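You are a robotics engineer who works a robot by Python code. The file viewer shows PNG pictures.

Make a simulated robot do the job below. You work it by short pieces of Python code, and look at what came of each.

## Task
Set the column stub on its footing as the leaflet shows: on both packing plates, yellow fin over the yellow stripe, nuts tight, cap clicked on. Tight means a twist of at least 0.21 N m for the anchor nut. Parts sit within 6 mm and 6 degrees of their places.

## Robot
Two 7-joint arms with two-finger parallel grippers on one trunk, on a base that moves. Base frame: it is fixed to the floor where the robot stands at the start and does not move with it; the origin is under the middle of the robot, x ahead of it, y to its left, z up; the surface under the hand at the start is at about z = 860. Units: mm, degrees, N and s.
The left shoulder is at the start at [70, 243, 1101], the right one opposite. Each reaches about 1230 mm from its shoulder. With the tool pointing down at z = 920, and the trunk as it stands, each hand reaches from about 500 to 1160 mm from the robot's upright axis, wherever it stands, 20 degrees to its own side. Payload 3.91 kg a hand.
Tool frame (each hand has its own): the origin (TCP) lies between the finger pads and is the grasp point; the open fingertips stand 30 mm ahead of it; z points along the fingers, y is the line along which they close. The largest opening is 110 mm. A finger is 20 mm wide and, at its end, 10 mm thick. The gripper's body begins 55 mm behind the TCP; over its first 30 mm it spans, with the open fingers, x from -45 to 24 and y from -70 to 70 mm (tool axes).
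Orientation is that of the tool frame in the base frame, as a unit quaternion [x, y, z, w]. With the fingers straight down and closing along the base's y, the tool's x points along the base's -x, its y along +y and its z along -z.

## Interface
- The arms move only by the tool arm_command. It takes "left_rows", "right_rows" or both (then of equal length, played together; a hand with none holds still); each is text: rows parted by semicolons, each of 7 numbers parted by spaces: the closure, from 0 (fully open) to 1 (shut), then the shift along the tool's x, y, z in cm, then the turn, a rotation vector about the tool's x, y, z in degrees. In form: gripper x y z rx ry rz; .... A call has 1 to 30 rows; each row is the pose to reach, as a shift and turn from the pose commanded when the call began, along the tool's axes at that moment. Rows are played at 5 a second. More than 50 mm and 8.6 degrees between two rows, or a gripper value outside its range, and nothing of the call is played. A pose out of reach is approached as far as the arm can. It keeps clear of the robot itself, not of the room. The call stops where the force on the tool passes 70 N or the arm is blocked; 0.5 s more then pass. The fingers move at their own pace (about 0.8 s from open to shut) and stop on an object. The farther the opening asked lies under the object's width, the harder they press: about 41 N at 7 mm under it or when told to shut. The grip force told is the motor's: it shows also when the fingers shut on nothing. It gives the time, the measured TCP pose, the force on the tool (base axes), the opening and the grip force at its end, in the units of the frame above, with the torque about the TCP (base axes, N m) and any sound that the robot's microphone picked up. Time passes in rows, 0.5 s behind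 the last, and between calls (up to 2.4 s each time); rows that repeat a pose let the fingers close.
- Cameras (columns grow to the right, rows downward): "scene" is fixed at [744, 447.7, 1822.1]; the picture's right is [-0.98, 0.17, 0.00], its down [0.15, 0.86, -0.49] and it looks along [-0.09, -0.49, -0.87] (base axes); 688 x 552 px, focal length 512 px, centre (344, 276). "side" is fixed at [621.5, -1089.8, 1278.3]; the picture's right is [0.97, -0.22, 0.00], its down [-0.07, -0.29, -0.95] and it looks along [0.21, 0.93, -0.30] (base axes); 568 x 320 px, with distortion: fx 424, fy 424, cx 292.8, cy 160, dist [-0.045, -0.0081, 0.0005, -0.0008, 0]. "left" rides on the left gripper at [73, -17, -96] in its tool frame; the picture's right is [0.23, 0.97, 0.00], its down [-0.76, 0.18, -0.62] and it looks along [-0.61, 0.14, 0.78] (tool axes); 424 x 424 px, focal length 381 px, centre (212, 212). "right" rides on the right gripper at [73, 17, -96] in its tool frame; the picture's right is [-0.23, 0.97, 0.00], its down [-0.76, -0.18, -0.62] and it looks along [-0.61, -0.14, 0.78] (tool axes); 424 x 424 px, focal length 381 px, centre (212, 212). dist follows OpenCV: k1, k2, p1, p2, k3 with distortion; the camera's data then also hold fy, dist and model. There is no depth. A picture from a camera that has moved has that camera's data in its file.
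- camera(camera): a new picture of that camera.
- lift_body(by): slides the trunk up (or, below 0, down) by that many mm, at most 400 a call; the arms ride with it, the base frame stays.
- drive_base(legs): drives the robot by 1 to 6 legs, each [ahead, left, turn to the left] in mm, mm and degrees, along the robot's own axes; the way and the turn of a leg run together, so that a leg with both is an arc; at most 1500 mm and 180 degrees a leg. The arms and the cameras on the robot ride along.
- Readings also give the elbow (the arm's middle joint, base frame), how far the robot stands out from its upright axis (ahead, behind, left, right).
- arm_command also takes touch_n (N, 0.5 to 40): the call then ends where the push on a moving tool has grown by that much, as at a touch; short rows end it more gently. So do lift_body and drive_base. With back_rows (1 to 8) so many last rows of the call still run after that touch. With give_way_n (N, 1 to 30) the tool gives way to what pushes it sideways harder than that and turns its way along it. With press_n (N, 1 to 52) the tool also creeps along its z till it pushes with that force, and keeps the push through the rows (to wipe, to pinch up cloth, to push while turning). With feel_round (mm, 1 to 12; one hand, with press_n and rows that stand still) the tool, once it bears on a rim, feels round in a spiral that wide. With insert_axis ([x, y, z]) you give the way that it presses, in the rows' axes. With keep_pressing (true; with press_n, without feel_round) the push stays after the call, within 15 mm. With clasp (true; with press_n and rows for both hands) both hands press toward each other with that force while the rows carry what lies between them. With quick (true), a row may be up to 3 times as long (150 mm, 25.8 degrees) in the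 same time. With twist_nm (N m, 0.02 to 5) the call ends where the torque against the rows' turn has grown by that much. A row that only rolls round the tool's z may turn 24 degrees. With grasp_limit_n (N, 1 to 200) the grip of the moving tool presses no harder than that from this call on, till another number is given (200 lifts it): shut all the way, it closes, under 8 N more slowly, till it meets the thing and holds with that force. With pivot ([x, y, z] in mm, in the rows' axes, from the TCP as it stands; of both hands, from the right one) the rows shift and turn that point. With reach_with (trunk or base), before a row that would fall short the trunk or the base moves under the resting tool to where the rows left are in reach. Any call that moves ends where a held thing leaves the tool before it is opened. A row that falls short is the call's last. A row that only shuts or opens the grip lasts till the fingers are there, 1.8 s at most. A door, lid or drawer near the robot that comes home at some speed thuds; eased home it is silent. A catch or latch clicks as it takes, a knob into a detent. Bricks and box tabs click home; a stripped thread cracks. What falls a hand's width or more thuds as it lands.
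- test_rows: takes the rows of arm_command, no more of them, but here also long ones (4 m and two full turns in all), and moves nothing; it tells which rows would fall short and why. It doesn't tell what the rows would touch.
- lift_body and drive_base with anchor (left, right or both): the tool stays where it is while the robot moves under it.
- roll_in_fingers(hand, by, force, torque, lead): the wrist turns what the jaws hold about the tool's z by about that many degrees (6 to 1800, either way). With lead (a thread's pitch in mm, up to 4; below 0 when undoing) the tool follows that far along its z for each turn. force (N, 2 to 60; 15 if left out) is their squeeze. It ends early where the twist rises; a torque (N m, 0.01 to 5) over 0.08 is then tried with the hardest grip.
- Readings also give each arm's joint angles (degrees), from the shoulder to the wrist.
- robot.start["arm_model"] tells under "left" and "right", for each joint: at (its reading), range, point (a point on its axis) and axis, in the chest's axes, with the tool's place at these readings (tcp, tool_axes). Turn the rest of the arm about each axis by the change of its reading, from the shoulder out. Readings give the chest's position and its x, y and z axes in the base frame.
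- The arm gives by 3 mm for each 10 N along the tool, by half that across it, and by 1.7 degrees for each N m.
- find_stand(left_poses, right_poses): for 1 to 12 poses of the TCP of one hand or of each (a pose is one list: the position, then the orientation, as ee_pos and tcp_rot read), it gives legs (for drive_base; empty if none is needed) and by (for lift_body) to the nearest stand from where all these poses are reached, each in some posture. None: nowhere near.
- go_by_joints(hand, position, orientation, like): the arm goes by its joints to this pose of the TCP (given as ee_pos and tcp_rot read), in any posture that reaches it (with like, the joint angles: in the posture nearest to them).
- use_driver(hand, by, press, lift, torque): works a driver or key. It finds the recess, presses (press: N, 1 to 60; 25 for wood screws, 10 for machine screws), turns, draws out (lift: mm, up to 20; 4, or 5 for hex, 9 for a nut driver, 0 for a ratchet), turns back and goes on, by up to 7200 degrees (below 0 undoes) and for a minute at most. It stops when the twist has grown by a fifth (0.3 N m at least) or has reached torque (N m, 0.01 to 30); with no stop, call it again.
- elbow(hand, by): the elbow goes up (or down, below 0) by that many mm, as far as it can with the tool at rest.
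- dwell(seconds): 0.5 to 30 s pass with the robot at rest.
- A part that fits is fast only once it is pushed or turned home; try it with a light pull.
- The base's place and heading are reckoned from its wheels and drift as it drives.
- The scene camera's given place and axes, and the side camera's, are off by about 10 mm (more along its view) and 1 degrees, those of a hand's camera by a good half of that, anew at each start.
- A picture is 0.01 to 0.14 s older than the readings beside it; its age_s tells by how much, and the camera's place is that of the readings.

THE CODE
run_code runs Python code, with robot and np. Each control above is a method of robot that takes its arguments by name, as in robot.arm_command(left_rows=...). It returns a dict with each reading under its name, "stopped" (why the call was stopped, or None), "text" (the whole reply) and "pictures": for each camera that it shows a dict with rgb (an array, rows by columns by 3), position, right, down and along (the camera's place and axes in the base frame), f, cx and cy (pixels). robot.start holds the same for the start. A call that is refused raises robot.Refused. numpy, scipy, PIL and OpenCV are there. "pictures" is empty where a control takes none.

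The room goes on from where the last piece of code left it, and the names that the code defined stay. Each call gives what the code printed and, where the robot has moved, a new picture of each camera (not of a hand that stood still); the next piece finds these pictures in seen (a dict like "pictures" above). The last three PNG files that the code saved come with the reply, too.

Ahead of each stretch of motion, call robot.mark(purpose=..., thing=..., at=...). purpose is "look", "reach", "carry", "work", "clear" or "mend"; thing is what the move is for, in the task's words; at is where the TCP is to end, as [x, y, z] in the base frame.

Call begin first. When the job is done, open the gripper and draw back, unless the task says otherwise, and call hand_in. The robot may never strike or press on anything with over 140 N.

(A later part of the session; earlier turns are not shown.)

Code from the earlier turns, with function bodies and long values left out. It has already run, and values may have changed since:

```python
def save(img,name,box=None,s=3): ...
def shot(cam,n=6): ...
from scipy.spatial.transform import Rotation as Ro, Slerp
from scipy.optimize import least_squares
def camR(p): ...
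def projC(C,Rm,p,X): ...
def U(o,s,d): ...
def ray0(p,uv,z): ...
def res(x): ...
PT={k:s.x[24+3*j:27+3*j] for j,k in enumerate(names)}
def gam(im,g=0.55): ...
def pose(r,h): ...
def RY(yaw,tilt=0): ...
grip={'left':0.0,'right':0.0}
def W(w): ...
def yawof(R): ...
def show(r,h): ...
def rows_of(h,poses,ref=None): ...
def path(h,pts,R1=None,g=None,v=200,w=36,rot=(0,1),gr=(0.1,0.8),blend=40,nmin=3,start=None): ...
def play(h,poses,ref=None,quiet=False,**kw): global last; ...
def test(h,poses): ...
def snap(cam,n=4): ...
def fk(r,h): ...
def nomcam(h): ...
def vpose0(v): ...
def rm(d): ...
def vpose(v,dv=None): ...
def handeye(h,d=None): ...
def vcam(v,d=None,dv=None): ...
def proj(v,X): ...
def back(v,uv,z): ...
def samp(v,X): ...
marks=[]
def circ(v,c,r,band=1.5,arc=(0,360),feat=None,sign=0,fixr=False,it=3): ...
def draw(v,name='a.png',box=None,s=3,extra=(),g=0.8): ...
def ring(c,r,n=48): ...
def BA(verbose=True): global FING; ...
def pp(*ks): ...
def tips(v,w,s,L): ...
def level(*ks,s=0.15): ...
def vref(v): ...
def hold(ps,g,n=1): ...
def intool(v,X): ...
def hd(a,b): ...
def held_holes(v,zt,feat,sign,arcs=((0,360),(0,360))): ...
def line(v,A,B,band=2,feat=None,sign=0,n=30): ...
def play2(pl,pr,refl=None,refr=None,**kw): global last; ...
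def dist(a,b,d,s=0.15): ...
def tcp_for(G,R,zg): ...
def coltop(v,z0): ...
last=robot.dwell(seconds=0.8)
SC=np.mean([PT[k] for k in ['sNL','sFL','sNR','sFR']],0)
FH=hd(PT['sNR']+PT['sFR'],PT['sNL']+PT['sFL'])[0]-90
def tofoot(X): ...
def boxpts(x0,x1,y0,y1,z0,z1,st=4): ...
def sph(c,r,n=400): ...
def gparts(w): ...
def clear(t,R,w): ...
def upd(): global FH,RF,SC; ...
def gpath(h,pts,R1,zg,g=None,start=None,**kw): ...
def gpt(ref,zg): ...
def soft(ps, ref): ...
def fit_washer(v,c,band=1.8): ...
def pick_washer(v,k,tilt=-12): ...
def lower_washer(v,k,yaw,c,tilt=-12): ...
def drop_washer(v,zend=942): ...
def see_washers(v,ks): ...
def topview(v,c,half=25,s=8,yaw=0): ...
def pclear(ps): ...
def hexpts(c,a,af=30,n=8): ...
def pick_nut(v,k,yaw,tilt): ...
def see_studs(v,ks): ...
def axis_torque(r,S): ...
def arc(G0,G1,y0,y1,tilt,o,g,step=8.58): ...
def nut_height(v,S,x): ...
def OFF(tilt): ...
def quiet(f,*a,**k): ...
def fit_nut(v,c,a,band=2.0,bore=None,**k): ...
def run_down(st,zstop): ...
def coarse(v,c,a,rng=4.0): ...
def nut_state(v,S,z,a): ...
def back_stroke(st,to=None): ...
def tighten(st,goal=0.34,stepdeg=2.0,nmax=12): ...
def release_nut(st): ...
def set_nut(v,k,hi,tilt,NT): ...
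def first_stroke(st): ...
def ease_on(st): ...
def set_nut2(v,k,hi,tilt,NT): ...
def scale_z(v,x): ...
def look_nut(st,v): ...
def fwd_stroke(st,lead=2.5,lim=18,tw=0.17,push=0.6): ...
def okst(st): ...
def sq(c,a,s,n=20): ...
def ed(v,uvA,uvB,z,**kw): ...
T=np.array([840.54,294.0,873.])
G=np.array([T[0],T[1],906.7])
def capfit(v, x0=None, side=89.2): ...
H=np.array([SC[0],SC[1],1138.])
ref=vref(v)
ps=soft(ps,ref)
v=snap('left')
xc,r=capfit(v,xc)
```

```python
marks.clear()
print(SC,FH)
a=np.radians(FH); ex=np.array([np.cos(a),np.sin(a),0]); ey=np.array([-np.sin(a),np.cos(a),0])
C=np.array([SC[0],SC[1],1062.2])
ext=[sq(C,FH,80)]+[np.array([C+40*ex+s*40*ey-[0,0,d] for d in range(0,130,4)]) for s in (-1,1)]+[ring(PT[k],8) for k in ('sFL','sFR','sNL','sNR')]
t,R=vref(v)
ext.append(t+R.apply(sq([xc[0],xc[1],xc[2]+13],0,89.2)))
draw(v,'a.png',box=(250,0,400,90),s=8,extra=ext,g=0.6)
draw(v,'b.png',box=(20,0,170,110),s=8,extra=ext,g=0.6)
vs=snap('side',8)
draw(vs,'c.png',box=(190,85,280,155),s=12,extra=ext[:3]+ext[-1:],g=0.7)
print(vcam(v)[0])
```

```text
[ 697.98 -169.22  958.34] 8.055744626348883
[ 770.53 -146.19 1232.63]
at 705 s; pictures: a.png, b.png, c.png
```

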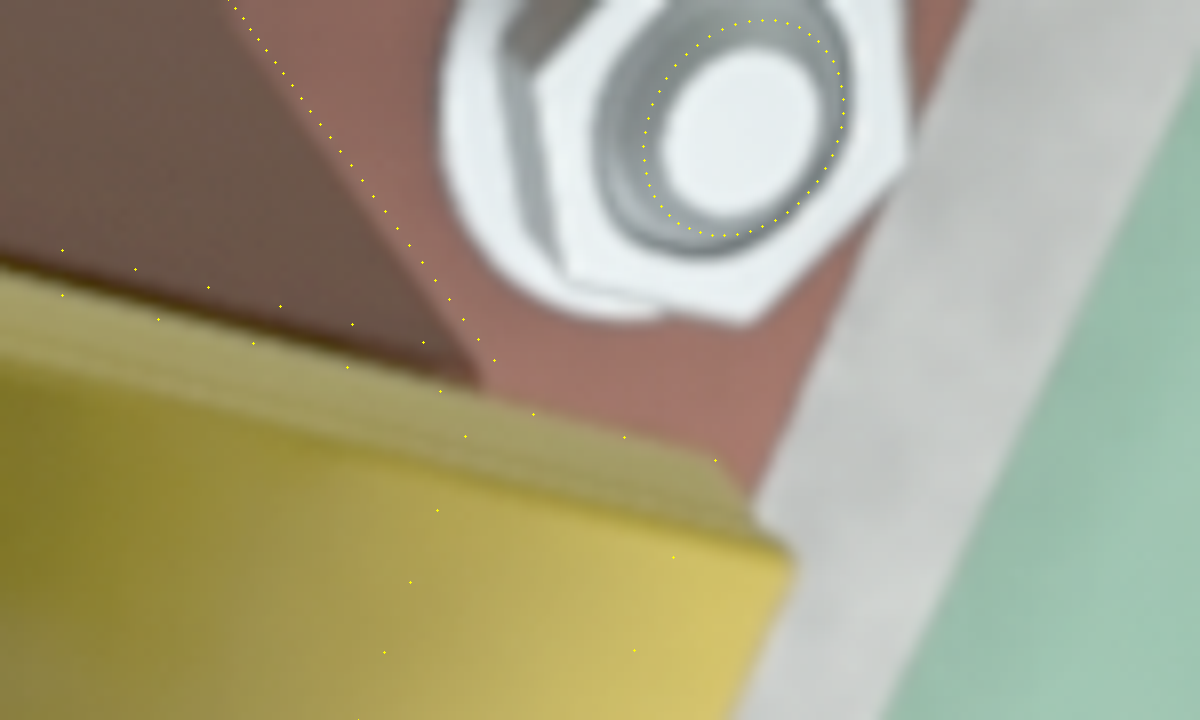

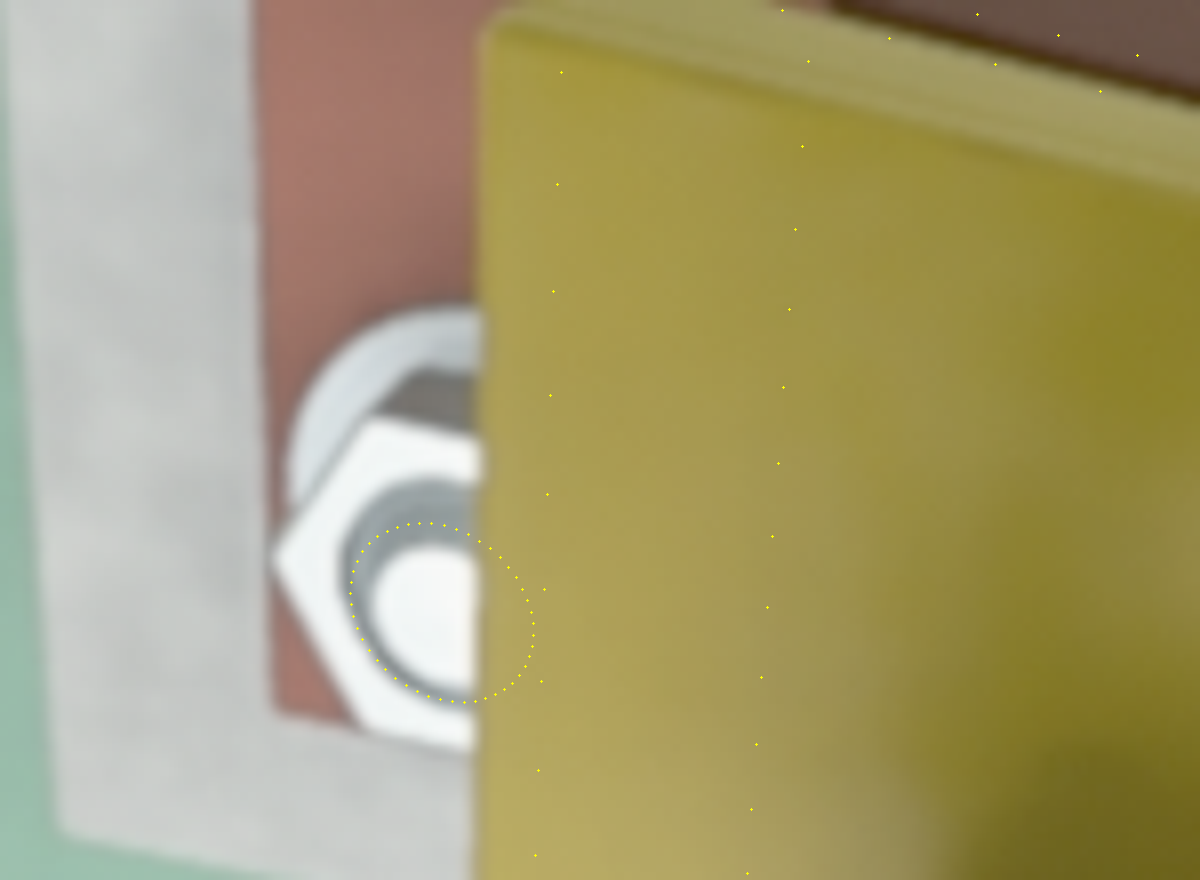

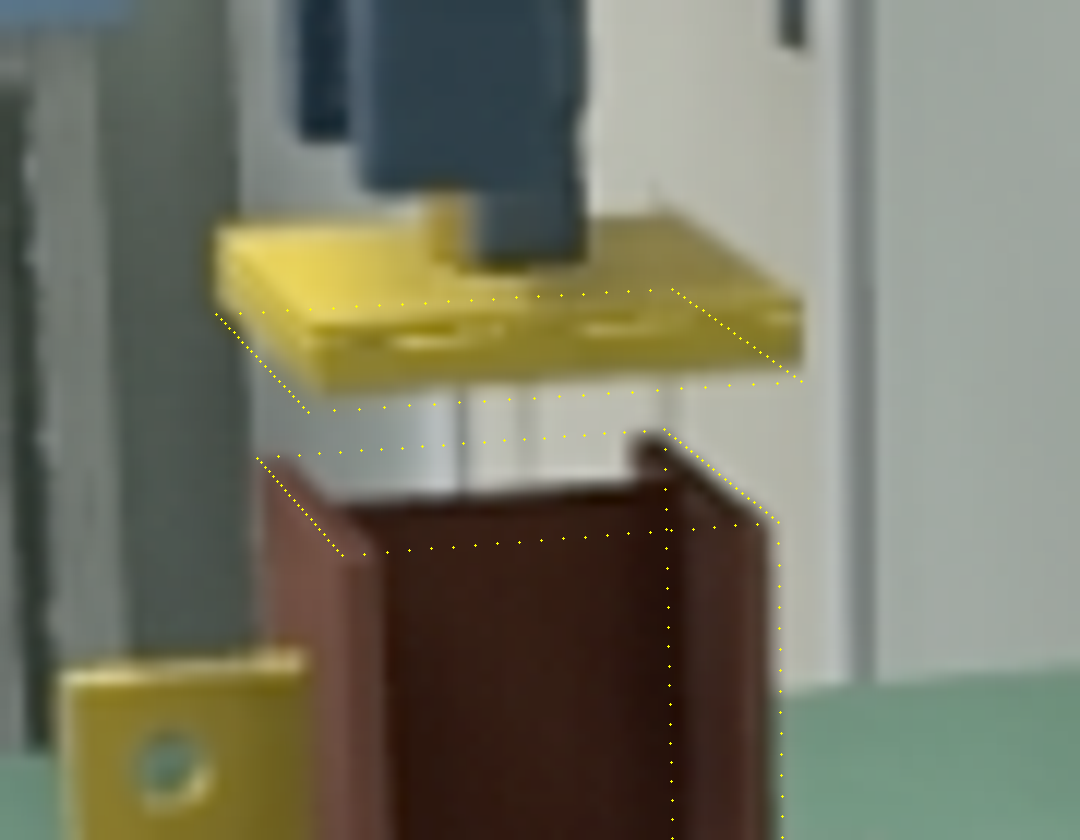

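```python
ref=vref(v)
H=np.array([697.4,-169.1,1111.5])
ps=path('left',[H],RY(180+FH),1.0,v=50,start=ref)
robot.mark(purpose='carry',thing='cap',at=[float(x) for x in H])
play('left',ps,ref)
v=snap('left')
xc,r=capfit(v,xc); print(xc,r); print(vref(v)[0],yawof(vref(v)[1]), vref(v)[1].apply([0,0,100]))
t,R=vref(v)
C=np.array([697.4,-169.1,1062.2])
ext=[sq(C,FH,80)]+[np.array([C+40*ex+s*40*ey-[0,0,d] for d in range(0,130,4)]) for s in (-1,1)]+[ring(PT[k],8) for k in ('sFL','sFR','sNL','sNR')]
ext.append(t+R.apply(sq([xc[0],xc[1],xc[2]+12],0,89.2)))
draw(v,'a.png',box=(0,0,424,140),s=3.5,extra=ext,g=0.6)
vs=snap('side',8)
draw(vs,'b.png',box=(190,85,280,155),s=12,g=0.7)
vc=snap('scene',8)
draw(vc,'c.png',box=(270,160,370,260),s=10,g=0.7)
```

```text
t 705.7 left [ 697.5 -169.4 1112.2] yaw -172.09 z [0.002, 0.0001, -1.0] w 26.6 ff 40.6 F [0.5, 0.7, -1.1] T [-0.02, 0.0, -0.02] stop None
   q [127.1, 8.9, -112.4, 93.7, -53.8, 74.8, 80.5] chest [10.8, -5.7, 1101.3] base [-0.1, 2.7, -0.2] {"left joints allow a turn about the tool's z of": [260.0, -120.0]}
view 214 cam in tool [ 73.51 -16.86 -96.66] [-32.44 -25.74  73.86]
[-0.44 -0.24 33.51 -0.46 -0.12  0.25] [-0.19  0.23  0.09 -0.1   0.14 -0.2   0.26 -0.31 -0.05 -0.01]
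[ 697.93 -169.35 1112.52] -172.10217764090473 [   0.28    0.02 -100.  ]
at 706 s; pictures: scene, left, side, a.png, b.png, c.png
```

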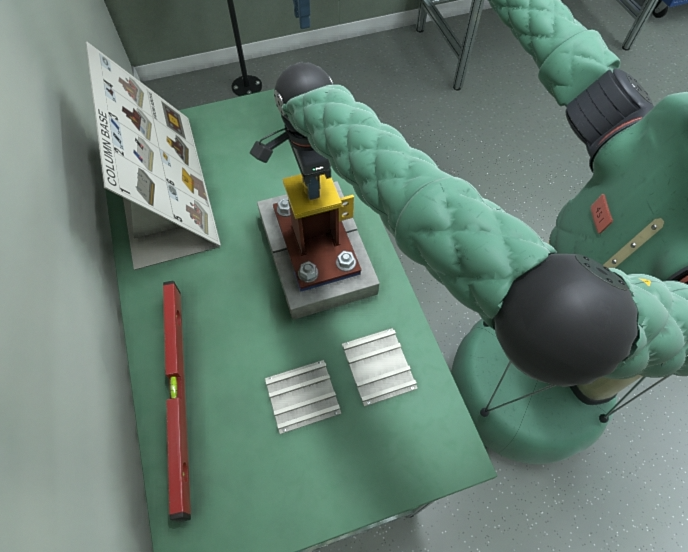

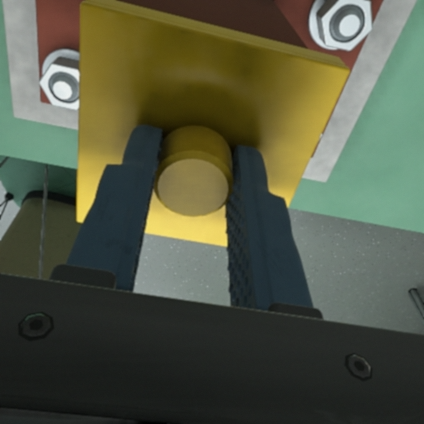

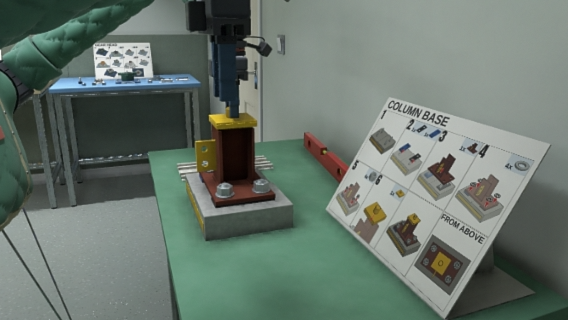

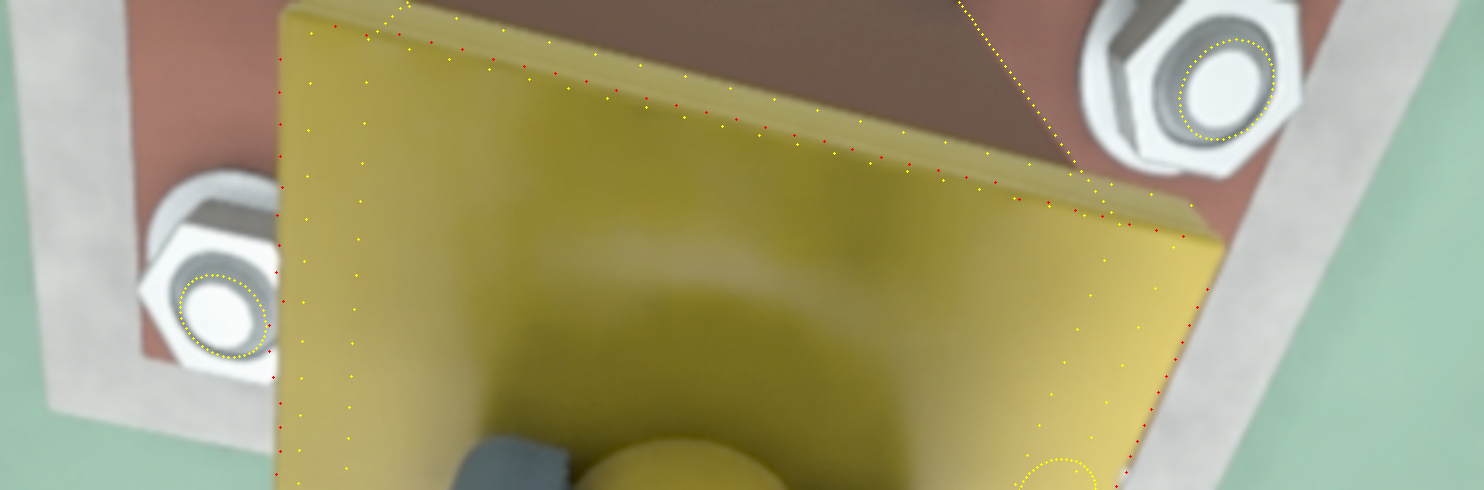

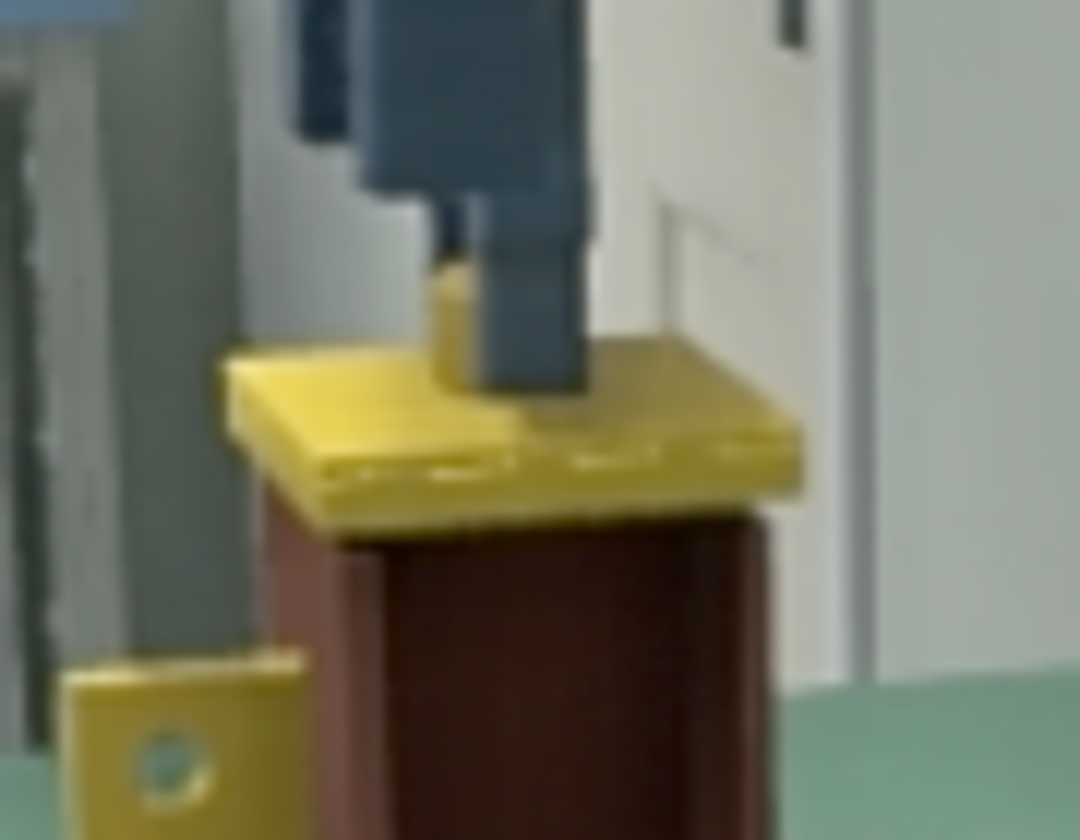

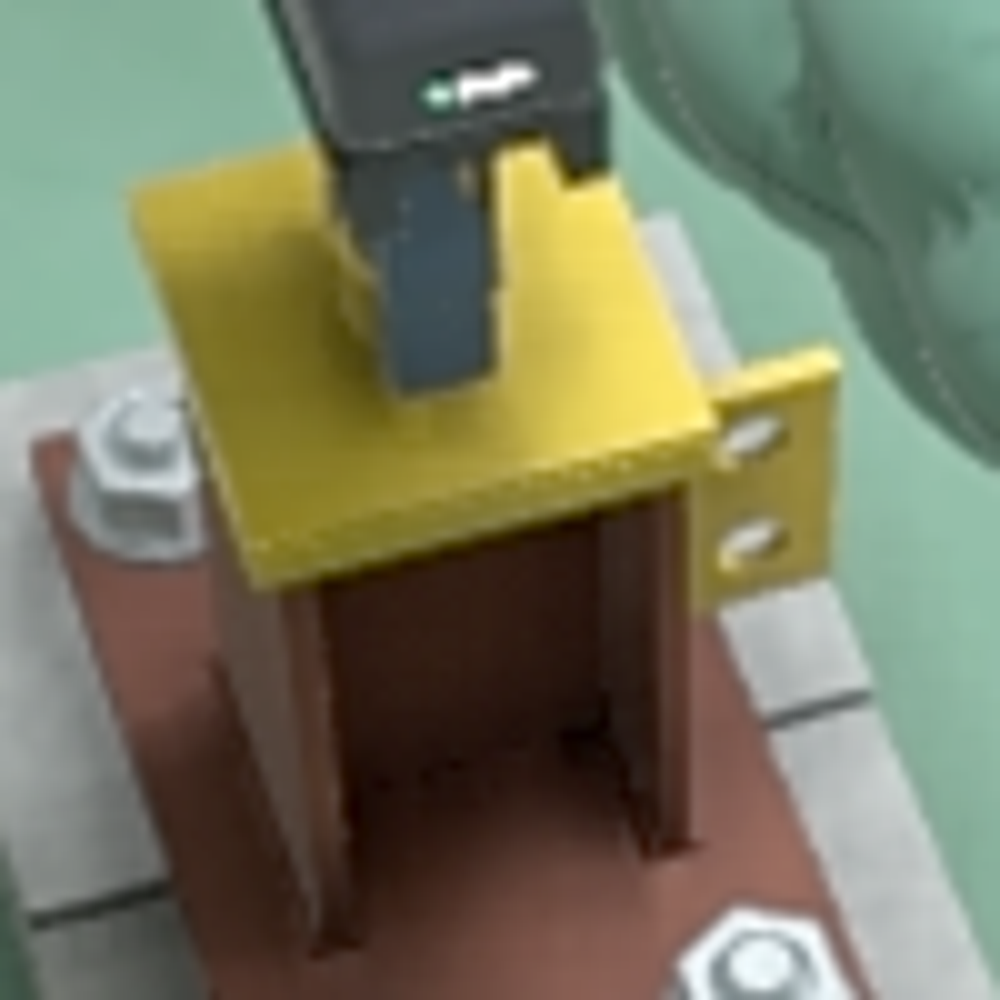

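```python
ref=vref(v)
Rr=RY(180+FH)
ps=[(ref[0]+[-0.2,0.1,-d],Rr,1.0) for d in np.arange(2.5,17.6,2.5)]
robot.mark(purpose='carry',thing='cap',at=[697.6,-169.2,1100.])
play('left',ps,ref,touch_n=5)
print(last['text'])
v=snap('left')
xc,r=capfit(v,xc); print(xc,r); print(vref(v)[0],yawof(vref(v)[1]), vref(v)[1].apply([0,0,100]))
vs=snap('side',8)
draw(vs,'b.png',box=(190,85,280,155),s=12,g=0.7,extra=[sq(C,FH,80)])
```

```text
t 707.2 left [ 697.4 -169.7 1107.9] yaw -172.09 z [0.008, 0.0006, -1.0] w 26.6 ff 40.8 F [-0.3, 0.3, 0.6] T [0.01, 0.02, 0.0] stop stopped in row 5 (left hand): the force on the tool changed by as much as was asked; the commanded pose now lies on the row's line, as far along as the tool got
   q [127.0, 9.0, -112.6, 94.2, -54.3, 74.3, 80.9] chest [11.1, -5.8, 1101.2] base [-0.1, 2.7, -0.2] {"left joints allow a turn about the tool's z of": [260.0, -120.0], 'stopped in row 5 (left hand)': "the force on the tool changed by as much as was asked; the commanded pose now lies on the row's line, as far along as the tool got"}
time_s: 707.2
left_ee_pos: [697.4, -169.7, 1107.9]
left_tcp_rot: [0.998, 0.069, 0.004, 0.0]
left_force: [-0.3, 0.3, 0.6]
left_wrist_torque: [0.01, 0.02, 0.0]
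left_gripper_width: 26.6
left_finger_force: 40.8
left_joint angles: [127.0, 9.0, -112.6, 94.2, -54.3, 74.3, 80.9]
left_elbow: [511.9, 293.2, 1415.9]
right_ee_pos: [659.2, -520.3, 1212.5]
right_tcp_rot: [0.998, 0.071, 0.0, -0.002]
right_force: [-0.3, 0.0, 0.6]
right_wrist_torque: [0.01, 0.02, -0.02]
right_gripper_width: 27.8
right_finger_force: 0.0
right_joint angles: [125.3, 71.1, -98.6, 102.7, -73.3, 111.3, 25.7]
right_elbow: [245.4, -741.5, 1217.5]
left joints allow a turn about the tool's z of: [260.0, -120.0]
trunk travel left (down, up): [-547.0, 393.0]
robot x, y, heading: [-0.1, 2.7, -0.2]
stands out: [793.0, 270.0, 367.0, 832.0]
chest position: [11.1, -5.8, 1101.2]
chest axes: [[1.0, 0.0001, -0.009], [0.0, 1.0, 0.0046], [0.009, -0.0046, 0.9999]]
stopped in row 5 (left hand): the force on the tool changed by as much as was asked; the commanded pose now lies on the row's line, as far along as the tool got
view 217 cam in tool [ 72.99 -17.68 -95.33] [-32.44 -25.79  73.77]
[-0.38 -0.17 33.35 -0.34  0.01  0.25] [-0.27  0.26  0.14 -0.23  0.1  -0.09  0.38 -0.33 -0.03  0.  ]
[ 697.48 -169.29 1107.58] -172.06840567618173 [   0.83    0.09 -100.  ]
at 707 s; pictures: scene, left, side, b.png
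```

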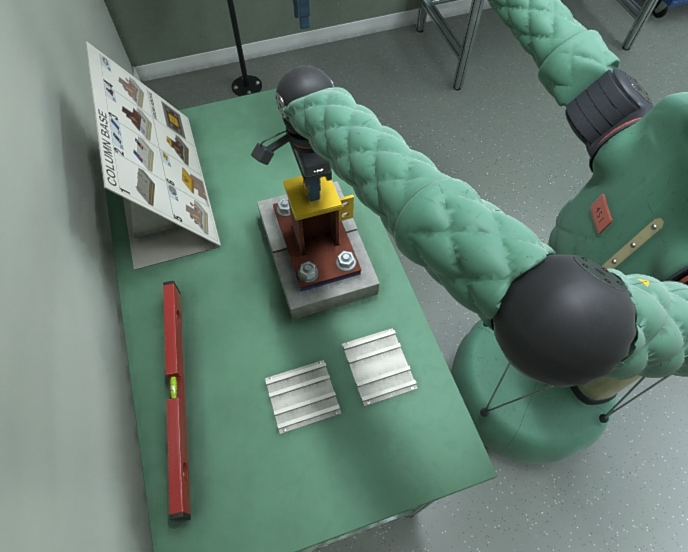

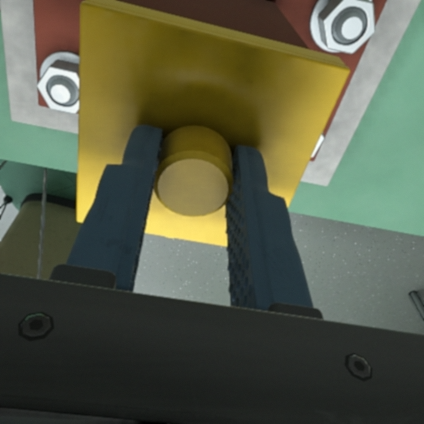

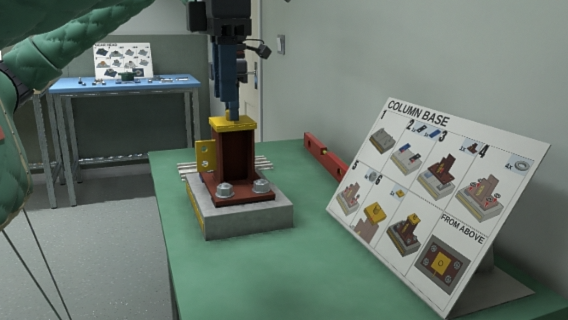

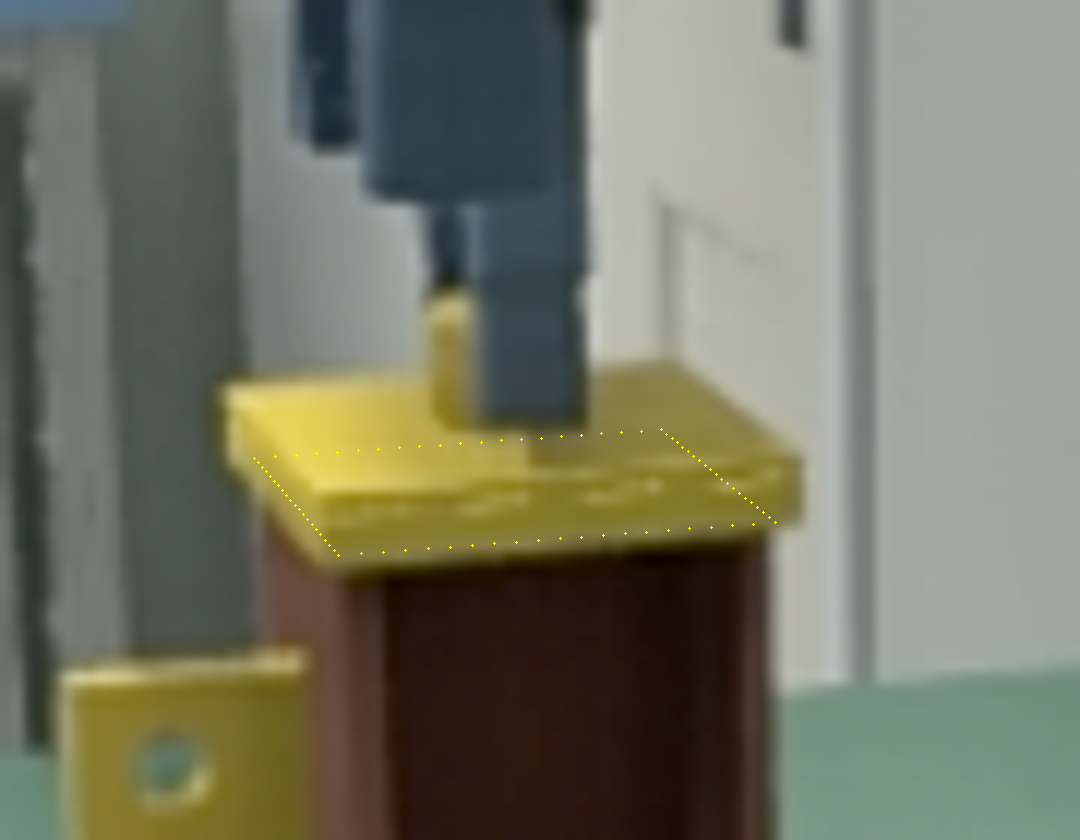

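```python
robot.mark(purpose='work',thing='cap',at=[697.5,-169.3,1099.])
last=robot.arm_command(left_rows='; '.join(['1 0 0 0 0 0 0']*5),press_n=35,feel_round=3)
show(last,'left')
print('\n'.join(l for l in last['text'].split('\n') if not l.startswith('right')))
v=snap('left')
xc,r=capfit(v,xc); print(xc,r); print(vref(v)[0],yawof(vref(v)[1]), vref(v)[1].apply([0,0,100]))
vs=snap('side',8)
draw(vs,'b.png',box=(190,85,280,155),s=12,g=0.7,extra=[sq(C,FH,80)])
```

```text
t 713.8 left [ 698.3 -169.5 1098.3] yaw -171.74 z [-0.01, -0.0007, -0.9999] w 26.6 ff 40.9 F [-3.5, -0.1, 1.7] T [0.09, -0.02, 0.0] stop stopped in row 5 (left hand): it sank and bears again, or is held from two sides; the commanded pose is now the measured one
   q [125.8, 9.0, -112.3, 93.8, -54.2, 74.5, 80.9] chest [10.3, -5.6, 1100.8] base [-0.1, 2.7, -0.2] {'left_mean force': [-0.36, 0.05, 8.78], 'right_mean force': [0.01, 0.0, 0.09], "left joints allow a turn about the tool's z of": [260.0, -120.0], 'the left tool went since the first touch': [0.8, -0.1, -1.2], 'heard': 'snap', 'stopped in row 5 (left hand)': 'it sank and bears again, or is held from two sides; the commanded pose is now the measured one'}
time_s: 713.8
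left_ee_pos: [698.3, -169.5, 1098.3]
left_tcp_rot: [0.997, 0.072, -0.005, 0.0]
left_force: [-3.5, -0.1, 1.7]
left_mean force: [-0.36, 0.05, 8.78]
left_wrist_torque: [0.09, -0.02, 0.0]
left_gripper_width: 26.6
left_finger_force: 40.9
left_joint angles: [125.8, 9.0, -112.3, 93.8, -54.2, 74.5, 80.9]
left_elbow: [516.8, 291.6, 1404.3]
left joints allow a turn about the tool's z of: [260.0, -120.0]
the left tool went since the first touch: [0.8, -0.1, -1.2]
trunk travel left (down, up): [-547.0, 393.0]
robot x, y, heading: [-0.1, 2.7, -0.2]
stands out: [796.0, 270.0, 368.0, 831.0]
chest position: [10.3, -5.6, 1100.8]
chest axes: [[1.0, 0.0, -0.0084], [0.0001, 1.0, 0.0044], [0.0084, -0.0044, 1.0]]
heard: snap
stopped in row 5 (left hand): it sank and bears again, or is held from two sides; the commanded pose is now the measured one
view 219 cam in tool [ 72.93 -17.63 -96.52] [-32.48 -25.78  73.93]
[-0.35 -0.15 33.26 -0.41  0.35  0.26] [-0.21  0.2   0.11 -0.18  0.08 -0.06  0.3  -0.26 -0.04  0.04]
[ 698.34 -169.09 1098.58] -171.7887533129279 [  -0.95   -0.1  -100.  ]
at 714 s; pictures: scene, left, side, b.png
```

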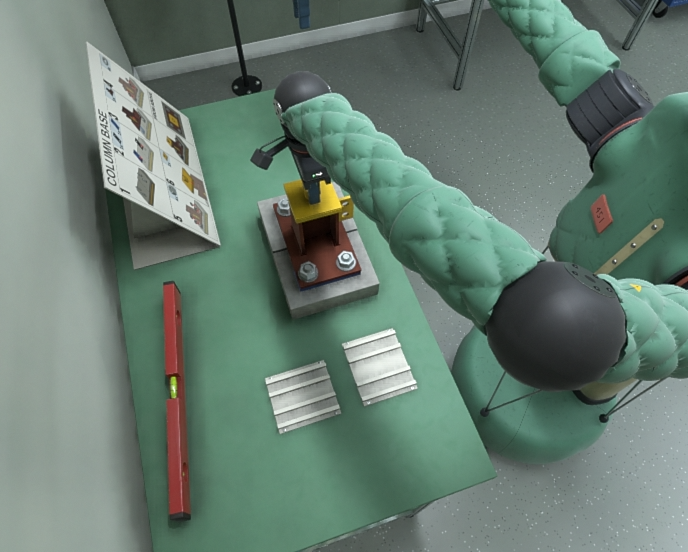

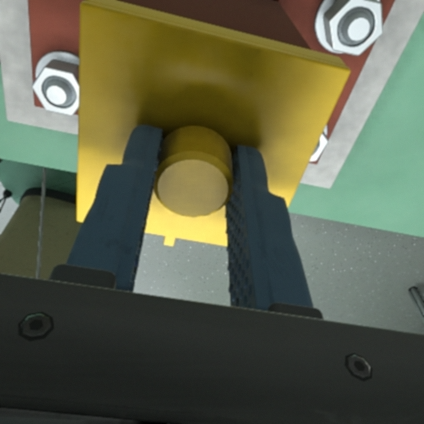

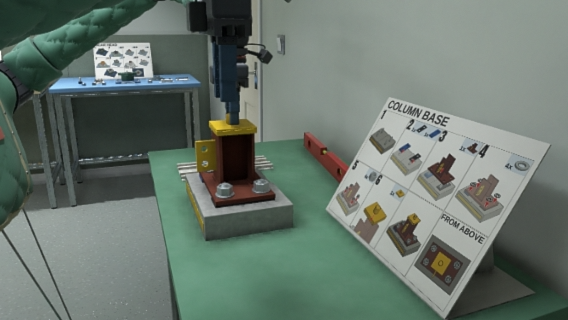

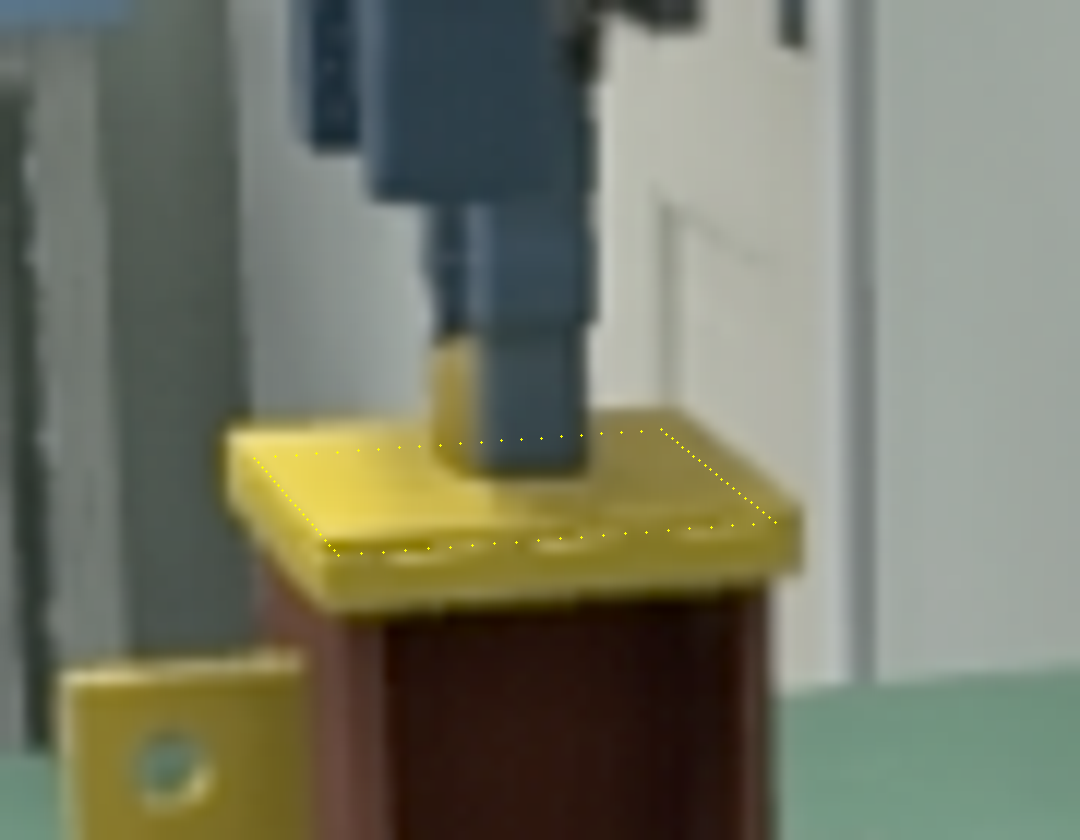

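```python
robot.mark(purpose='work',thing='cap',at=[698.3,-169.3,1100.3])
last=robot.arm_command(left_rows='; '.join('1 0 0 %.2f 0 0 0'%(-d/10) for d in (0.7,1.4,1.9,1.9,1.9)))
show(last,'left')
v=snap('left')
xc,r=capfit(v,xc); print(xc,r); print(vref(v)[0],yawof(vref(v)[1]), vref(v)[1].apply([0,0,100]))
vs=snap('side',8)
draw(vs,'b.png',box=(190,85,280,155),s=12,g=0.7,extra=[sq(C,FH,80)])
```

```text
t 714.8 left [ 698.3 -169.5 1098.3] yaw -171.74 z [-0.01, -0.0007, -0.9999] w 26.6 ff 40.9 F [-2.1, 0.3, -3.1] T [0.06, 0.02, -0.02] stop None
   q [125.8, 9.1, -112.3, 94.0, -54.2, 74.5, 80.9] chest [10.8, -5.9, 1101.2] base [-0.1, 2.7, -0.2] {'left_mean force': [-2.36, -0.55, -4.7], 'right_mean force': [-0.1, -0.17, 0.27], "left joints allow a turn about the tool's z of": [260.0, -120.0]}
view 221 cam in tool [ 72.93 -17.63 -96.52] [-32.49 -25.78  73.93]
[-0.31 -0.12 33.23 -0.35  0.36  0.25] [-0.16  0.17  0.08 -0.12  0.07 -0.08  0.22 -0.22 -0.04  0.04]
[ 698.34 -169.1  1098.59] -171.78750623012868 [  -0.95   -0.11 -100.  ]
at 715 s; pictures: scene, side, b.png
```

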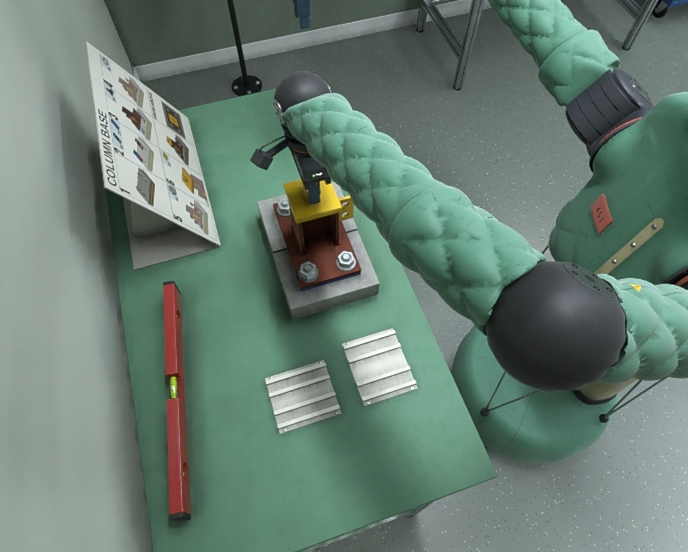

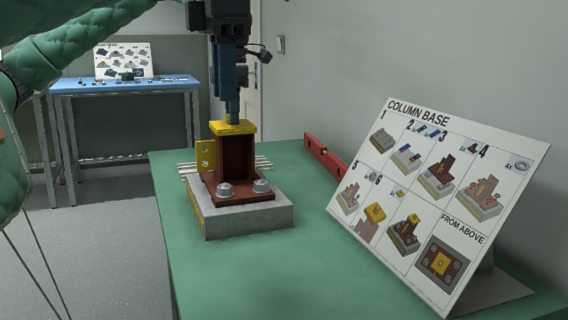

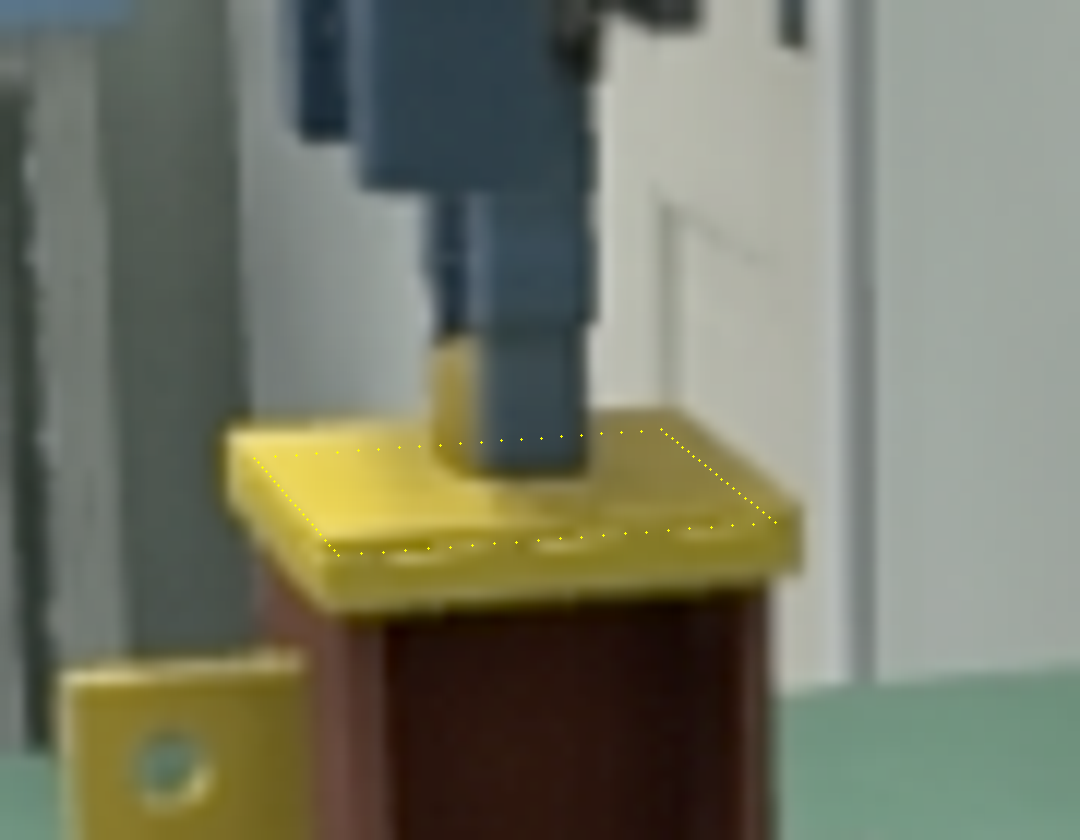

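```python
t,R=vref(v); ref=(t+[0,0,1.9],R)
E=np.array([640,250,1200.])
grip['left']=W(46)
ps=[(t+[0,0,0.3],R,W(46))]*2+path('left',[t+[0,0,85],E],RY(165),W(46),v=260,blend=60,rot=(0.35,1),start=(t,R))
robot.mark(purpose='clear',thing='cap',at=[float(x) for x in E])
play('left',ps,ref)
vs=snap('side',8); vc=snap('scene',8)
draw(vs,'a.png',box=(170,100,310,250),s=7,g=0.7)
draw(vc,'b.png',box=(245,165,395,325),s=7,g=0.8)
draw(vs,'c.png',box=(320,90,560,320),s=5,g=0.9)
```

```text
Traceback (most recent call last):
  File "code85", line 7, in <module>
    play('left',ps,ref)
    ~~~~^^^^^^^^^^^^^^^
  File "code7", line 41, in play
    last=robot.arm_command(**{h+'_rows':rows_of(h,ch,ref if i==0 else poses[i-1][:2])},**kw); grip[h]=ch[-1][2]
Refused: row 7 steps farther than a row can; nothing moved
at 715 s; pictures: scene, side
```

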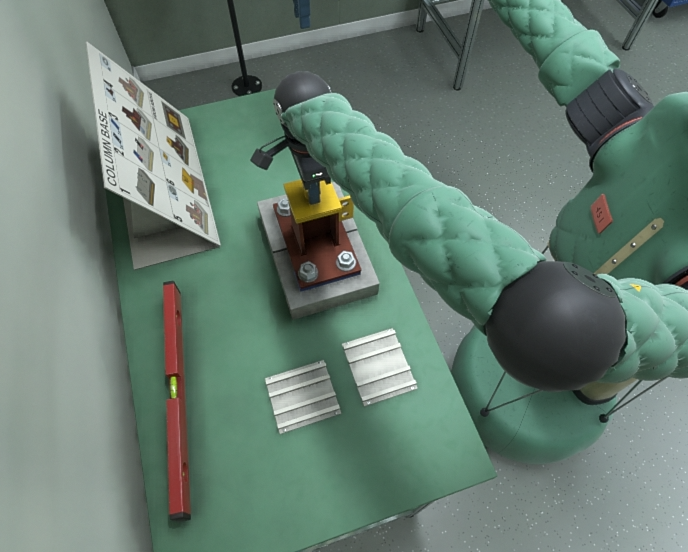

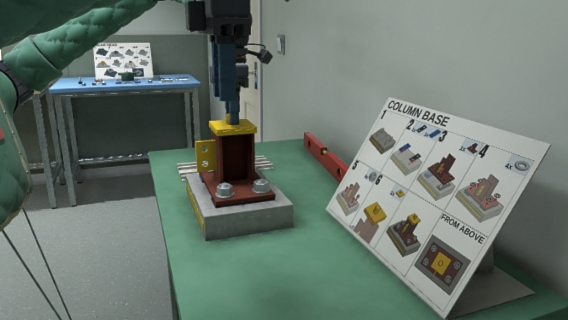

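```python
ps=[(t+[0,0,0.3],R,W(46))]*3+path('left',[t+[0,0,85],E],RY(165),W(46),v=230,blend=60,rot=(0.35,1),start=(t,R))
robot.mark(purpose='clear',thing='cap',at=[float(x) for x in E])
play('left',ps,ref)
vs=snap('side',8); vc=snap('scene',8)
draw(vs,'a.png',box=(170,100,310,250),s=7,g=0.7,extra=[sq([697.6,-169.2,1065.3],FH,89.2)])
draw(vc,'b.png',box=(245,165,395,325),s=7,g=0.8,extra=[sq([697.6,-169.2,1065.3],FH,89.2)])
draw(vs,'c.png',box=(320,90,560,320),s=5,g=0.9)
```

```text
t 718.8 left [ 639.9  250.4 1197.8] yaw 164.94 z [0.0057, -0.0028, -1.0] w 45.5 ff 0.0 F [-0.7, 0.5, -0.5] T [-0.03, 0.0, -0.01] stop None
   q [135.7, 52.6, -112.7, 114.1, -60.4, 92.6, 41.8] chest [9.0, -1.0, 1101.0] base [-0.1, 2.7, -0.2] {"left joints allow a turn about the tool's z of": [220.0, -140.0]}
at 719 s; pictures: scene, left, side, a.png, b.png, c.png
```

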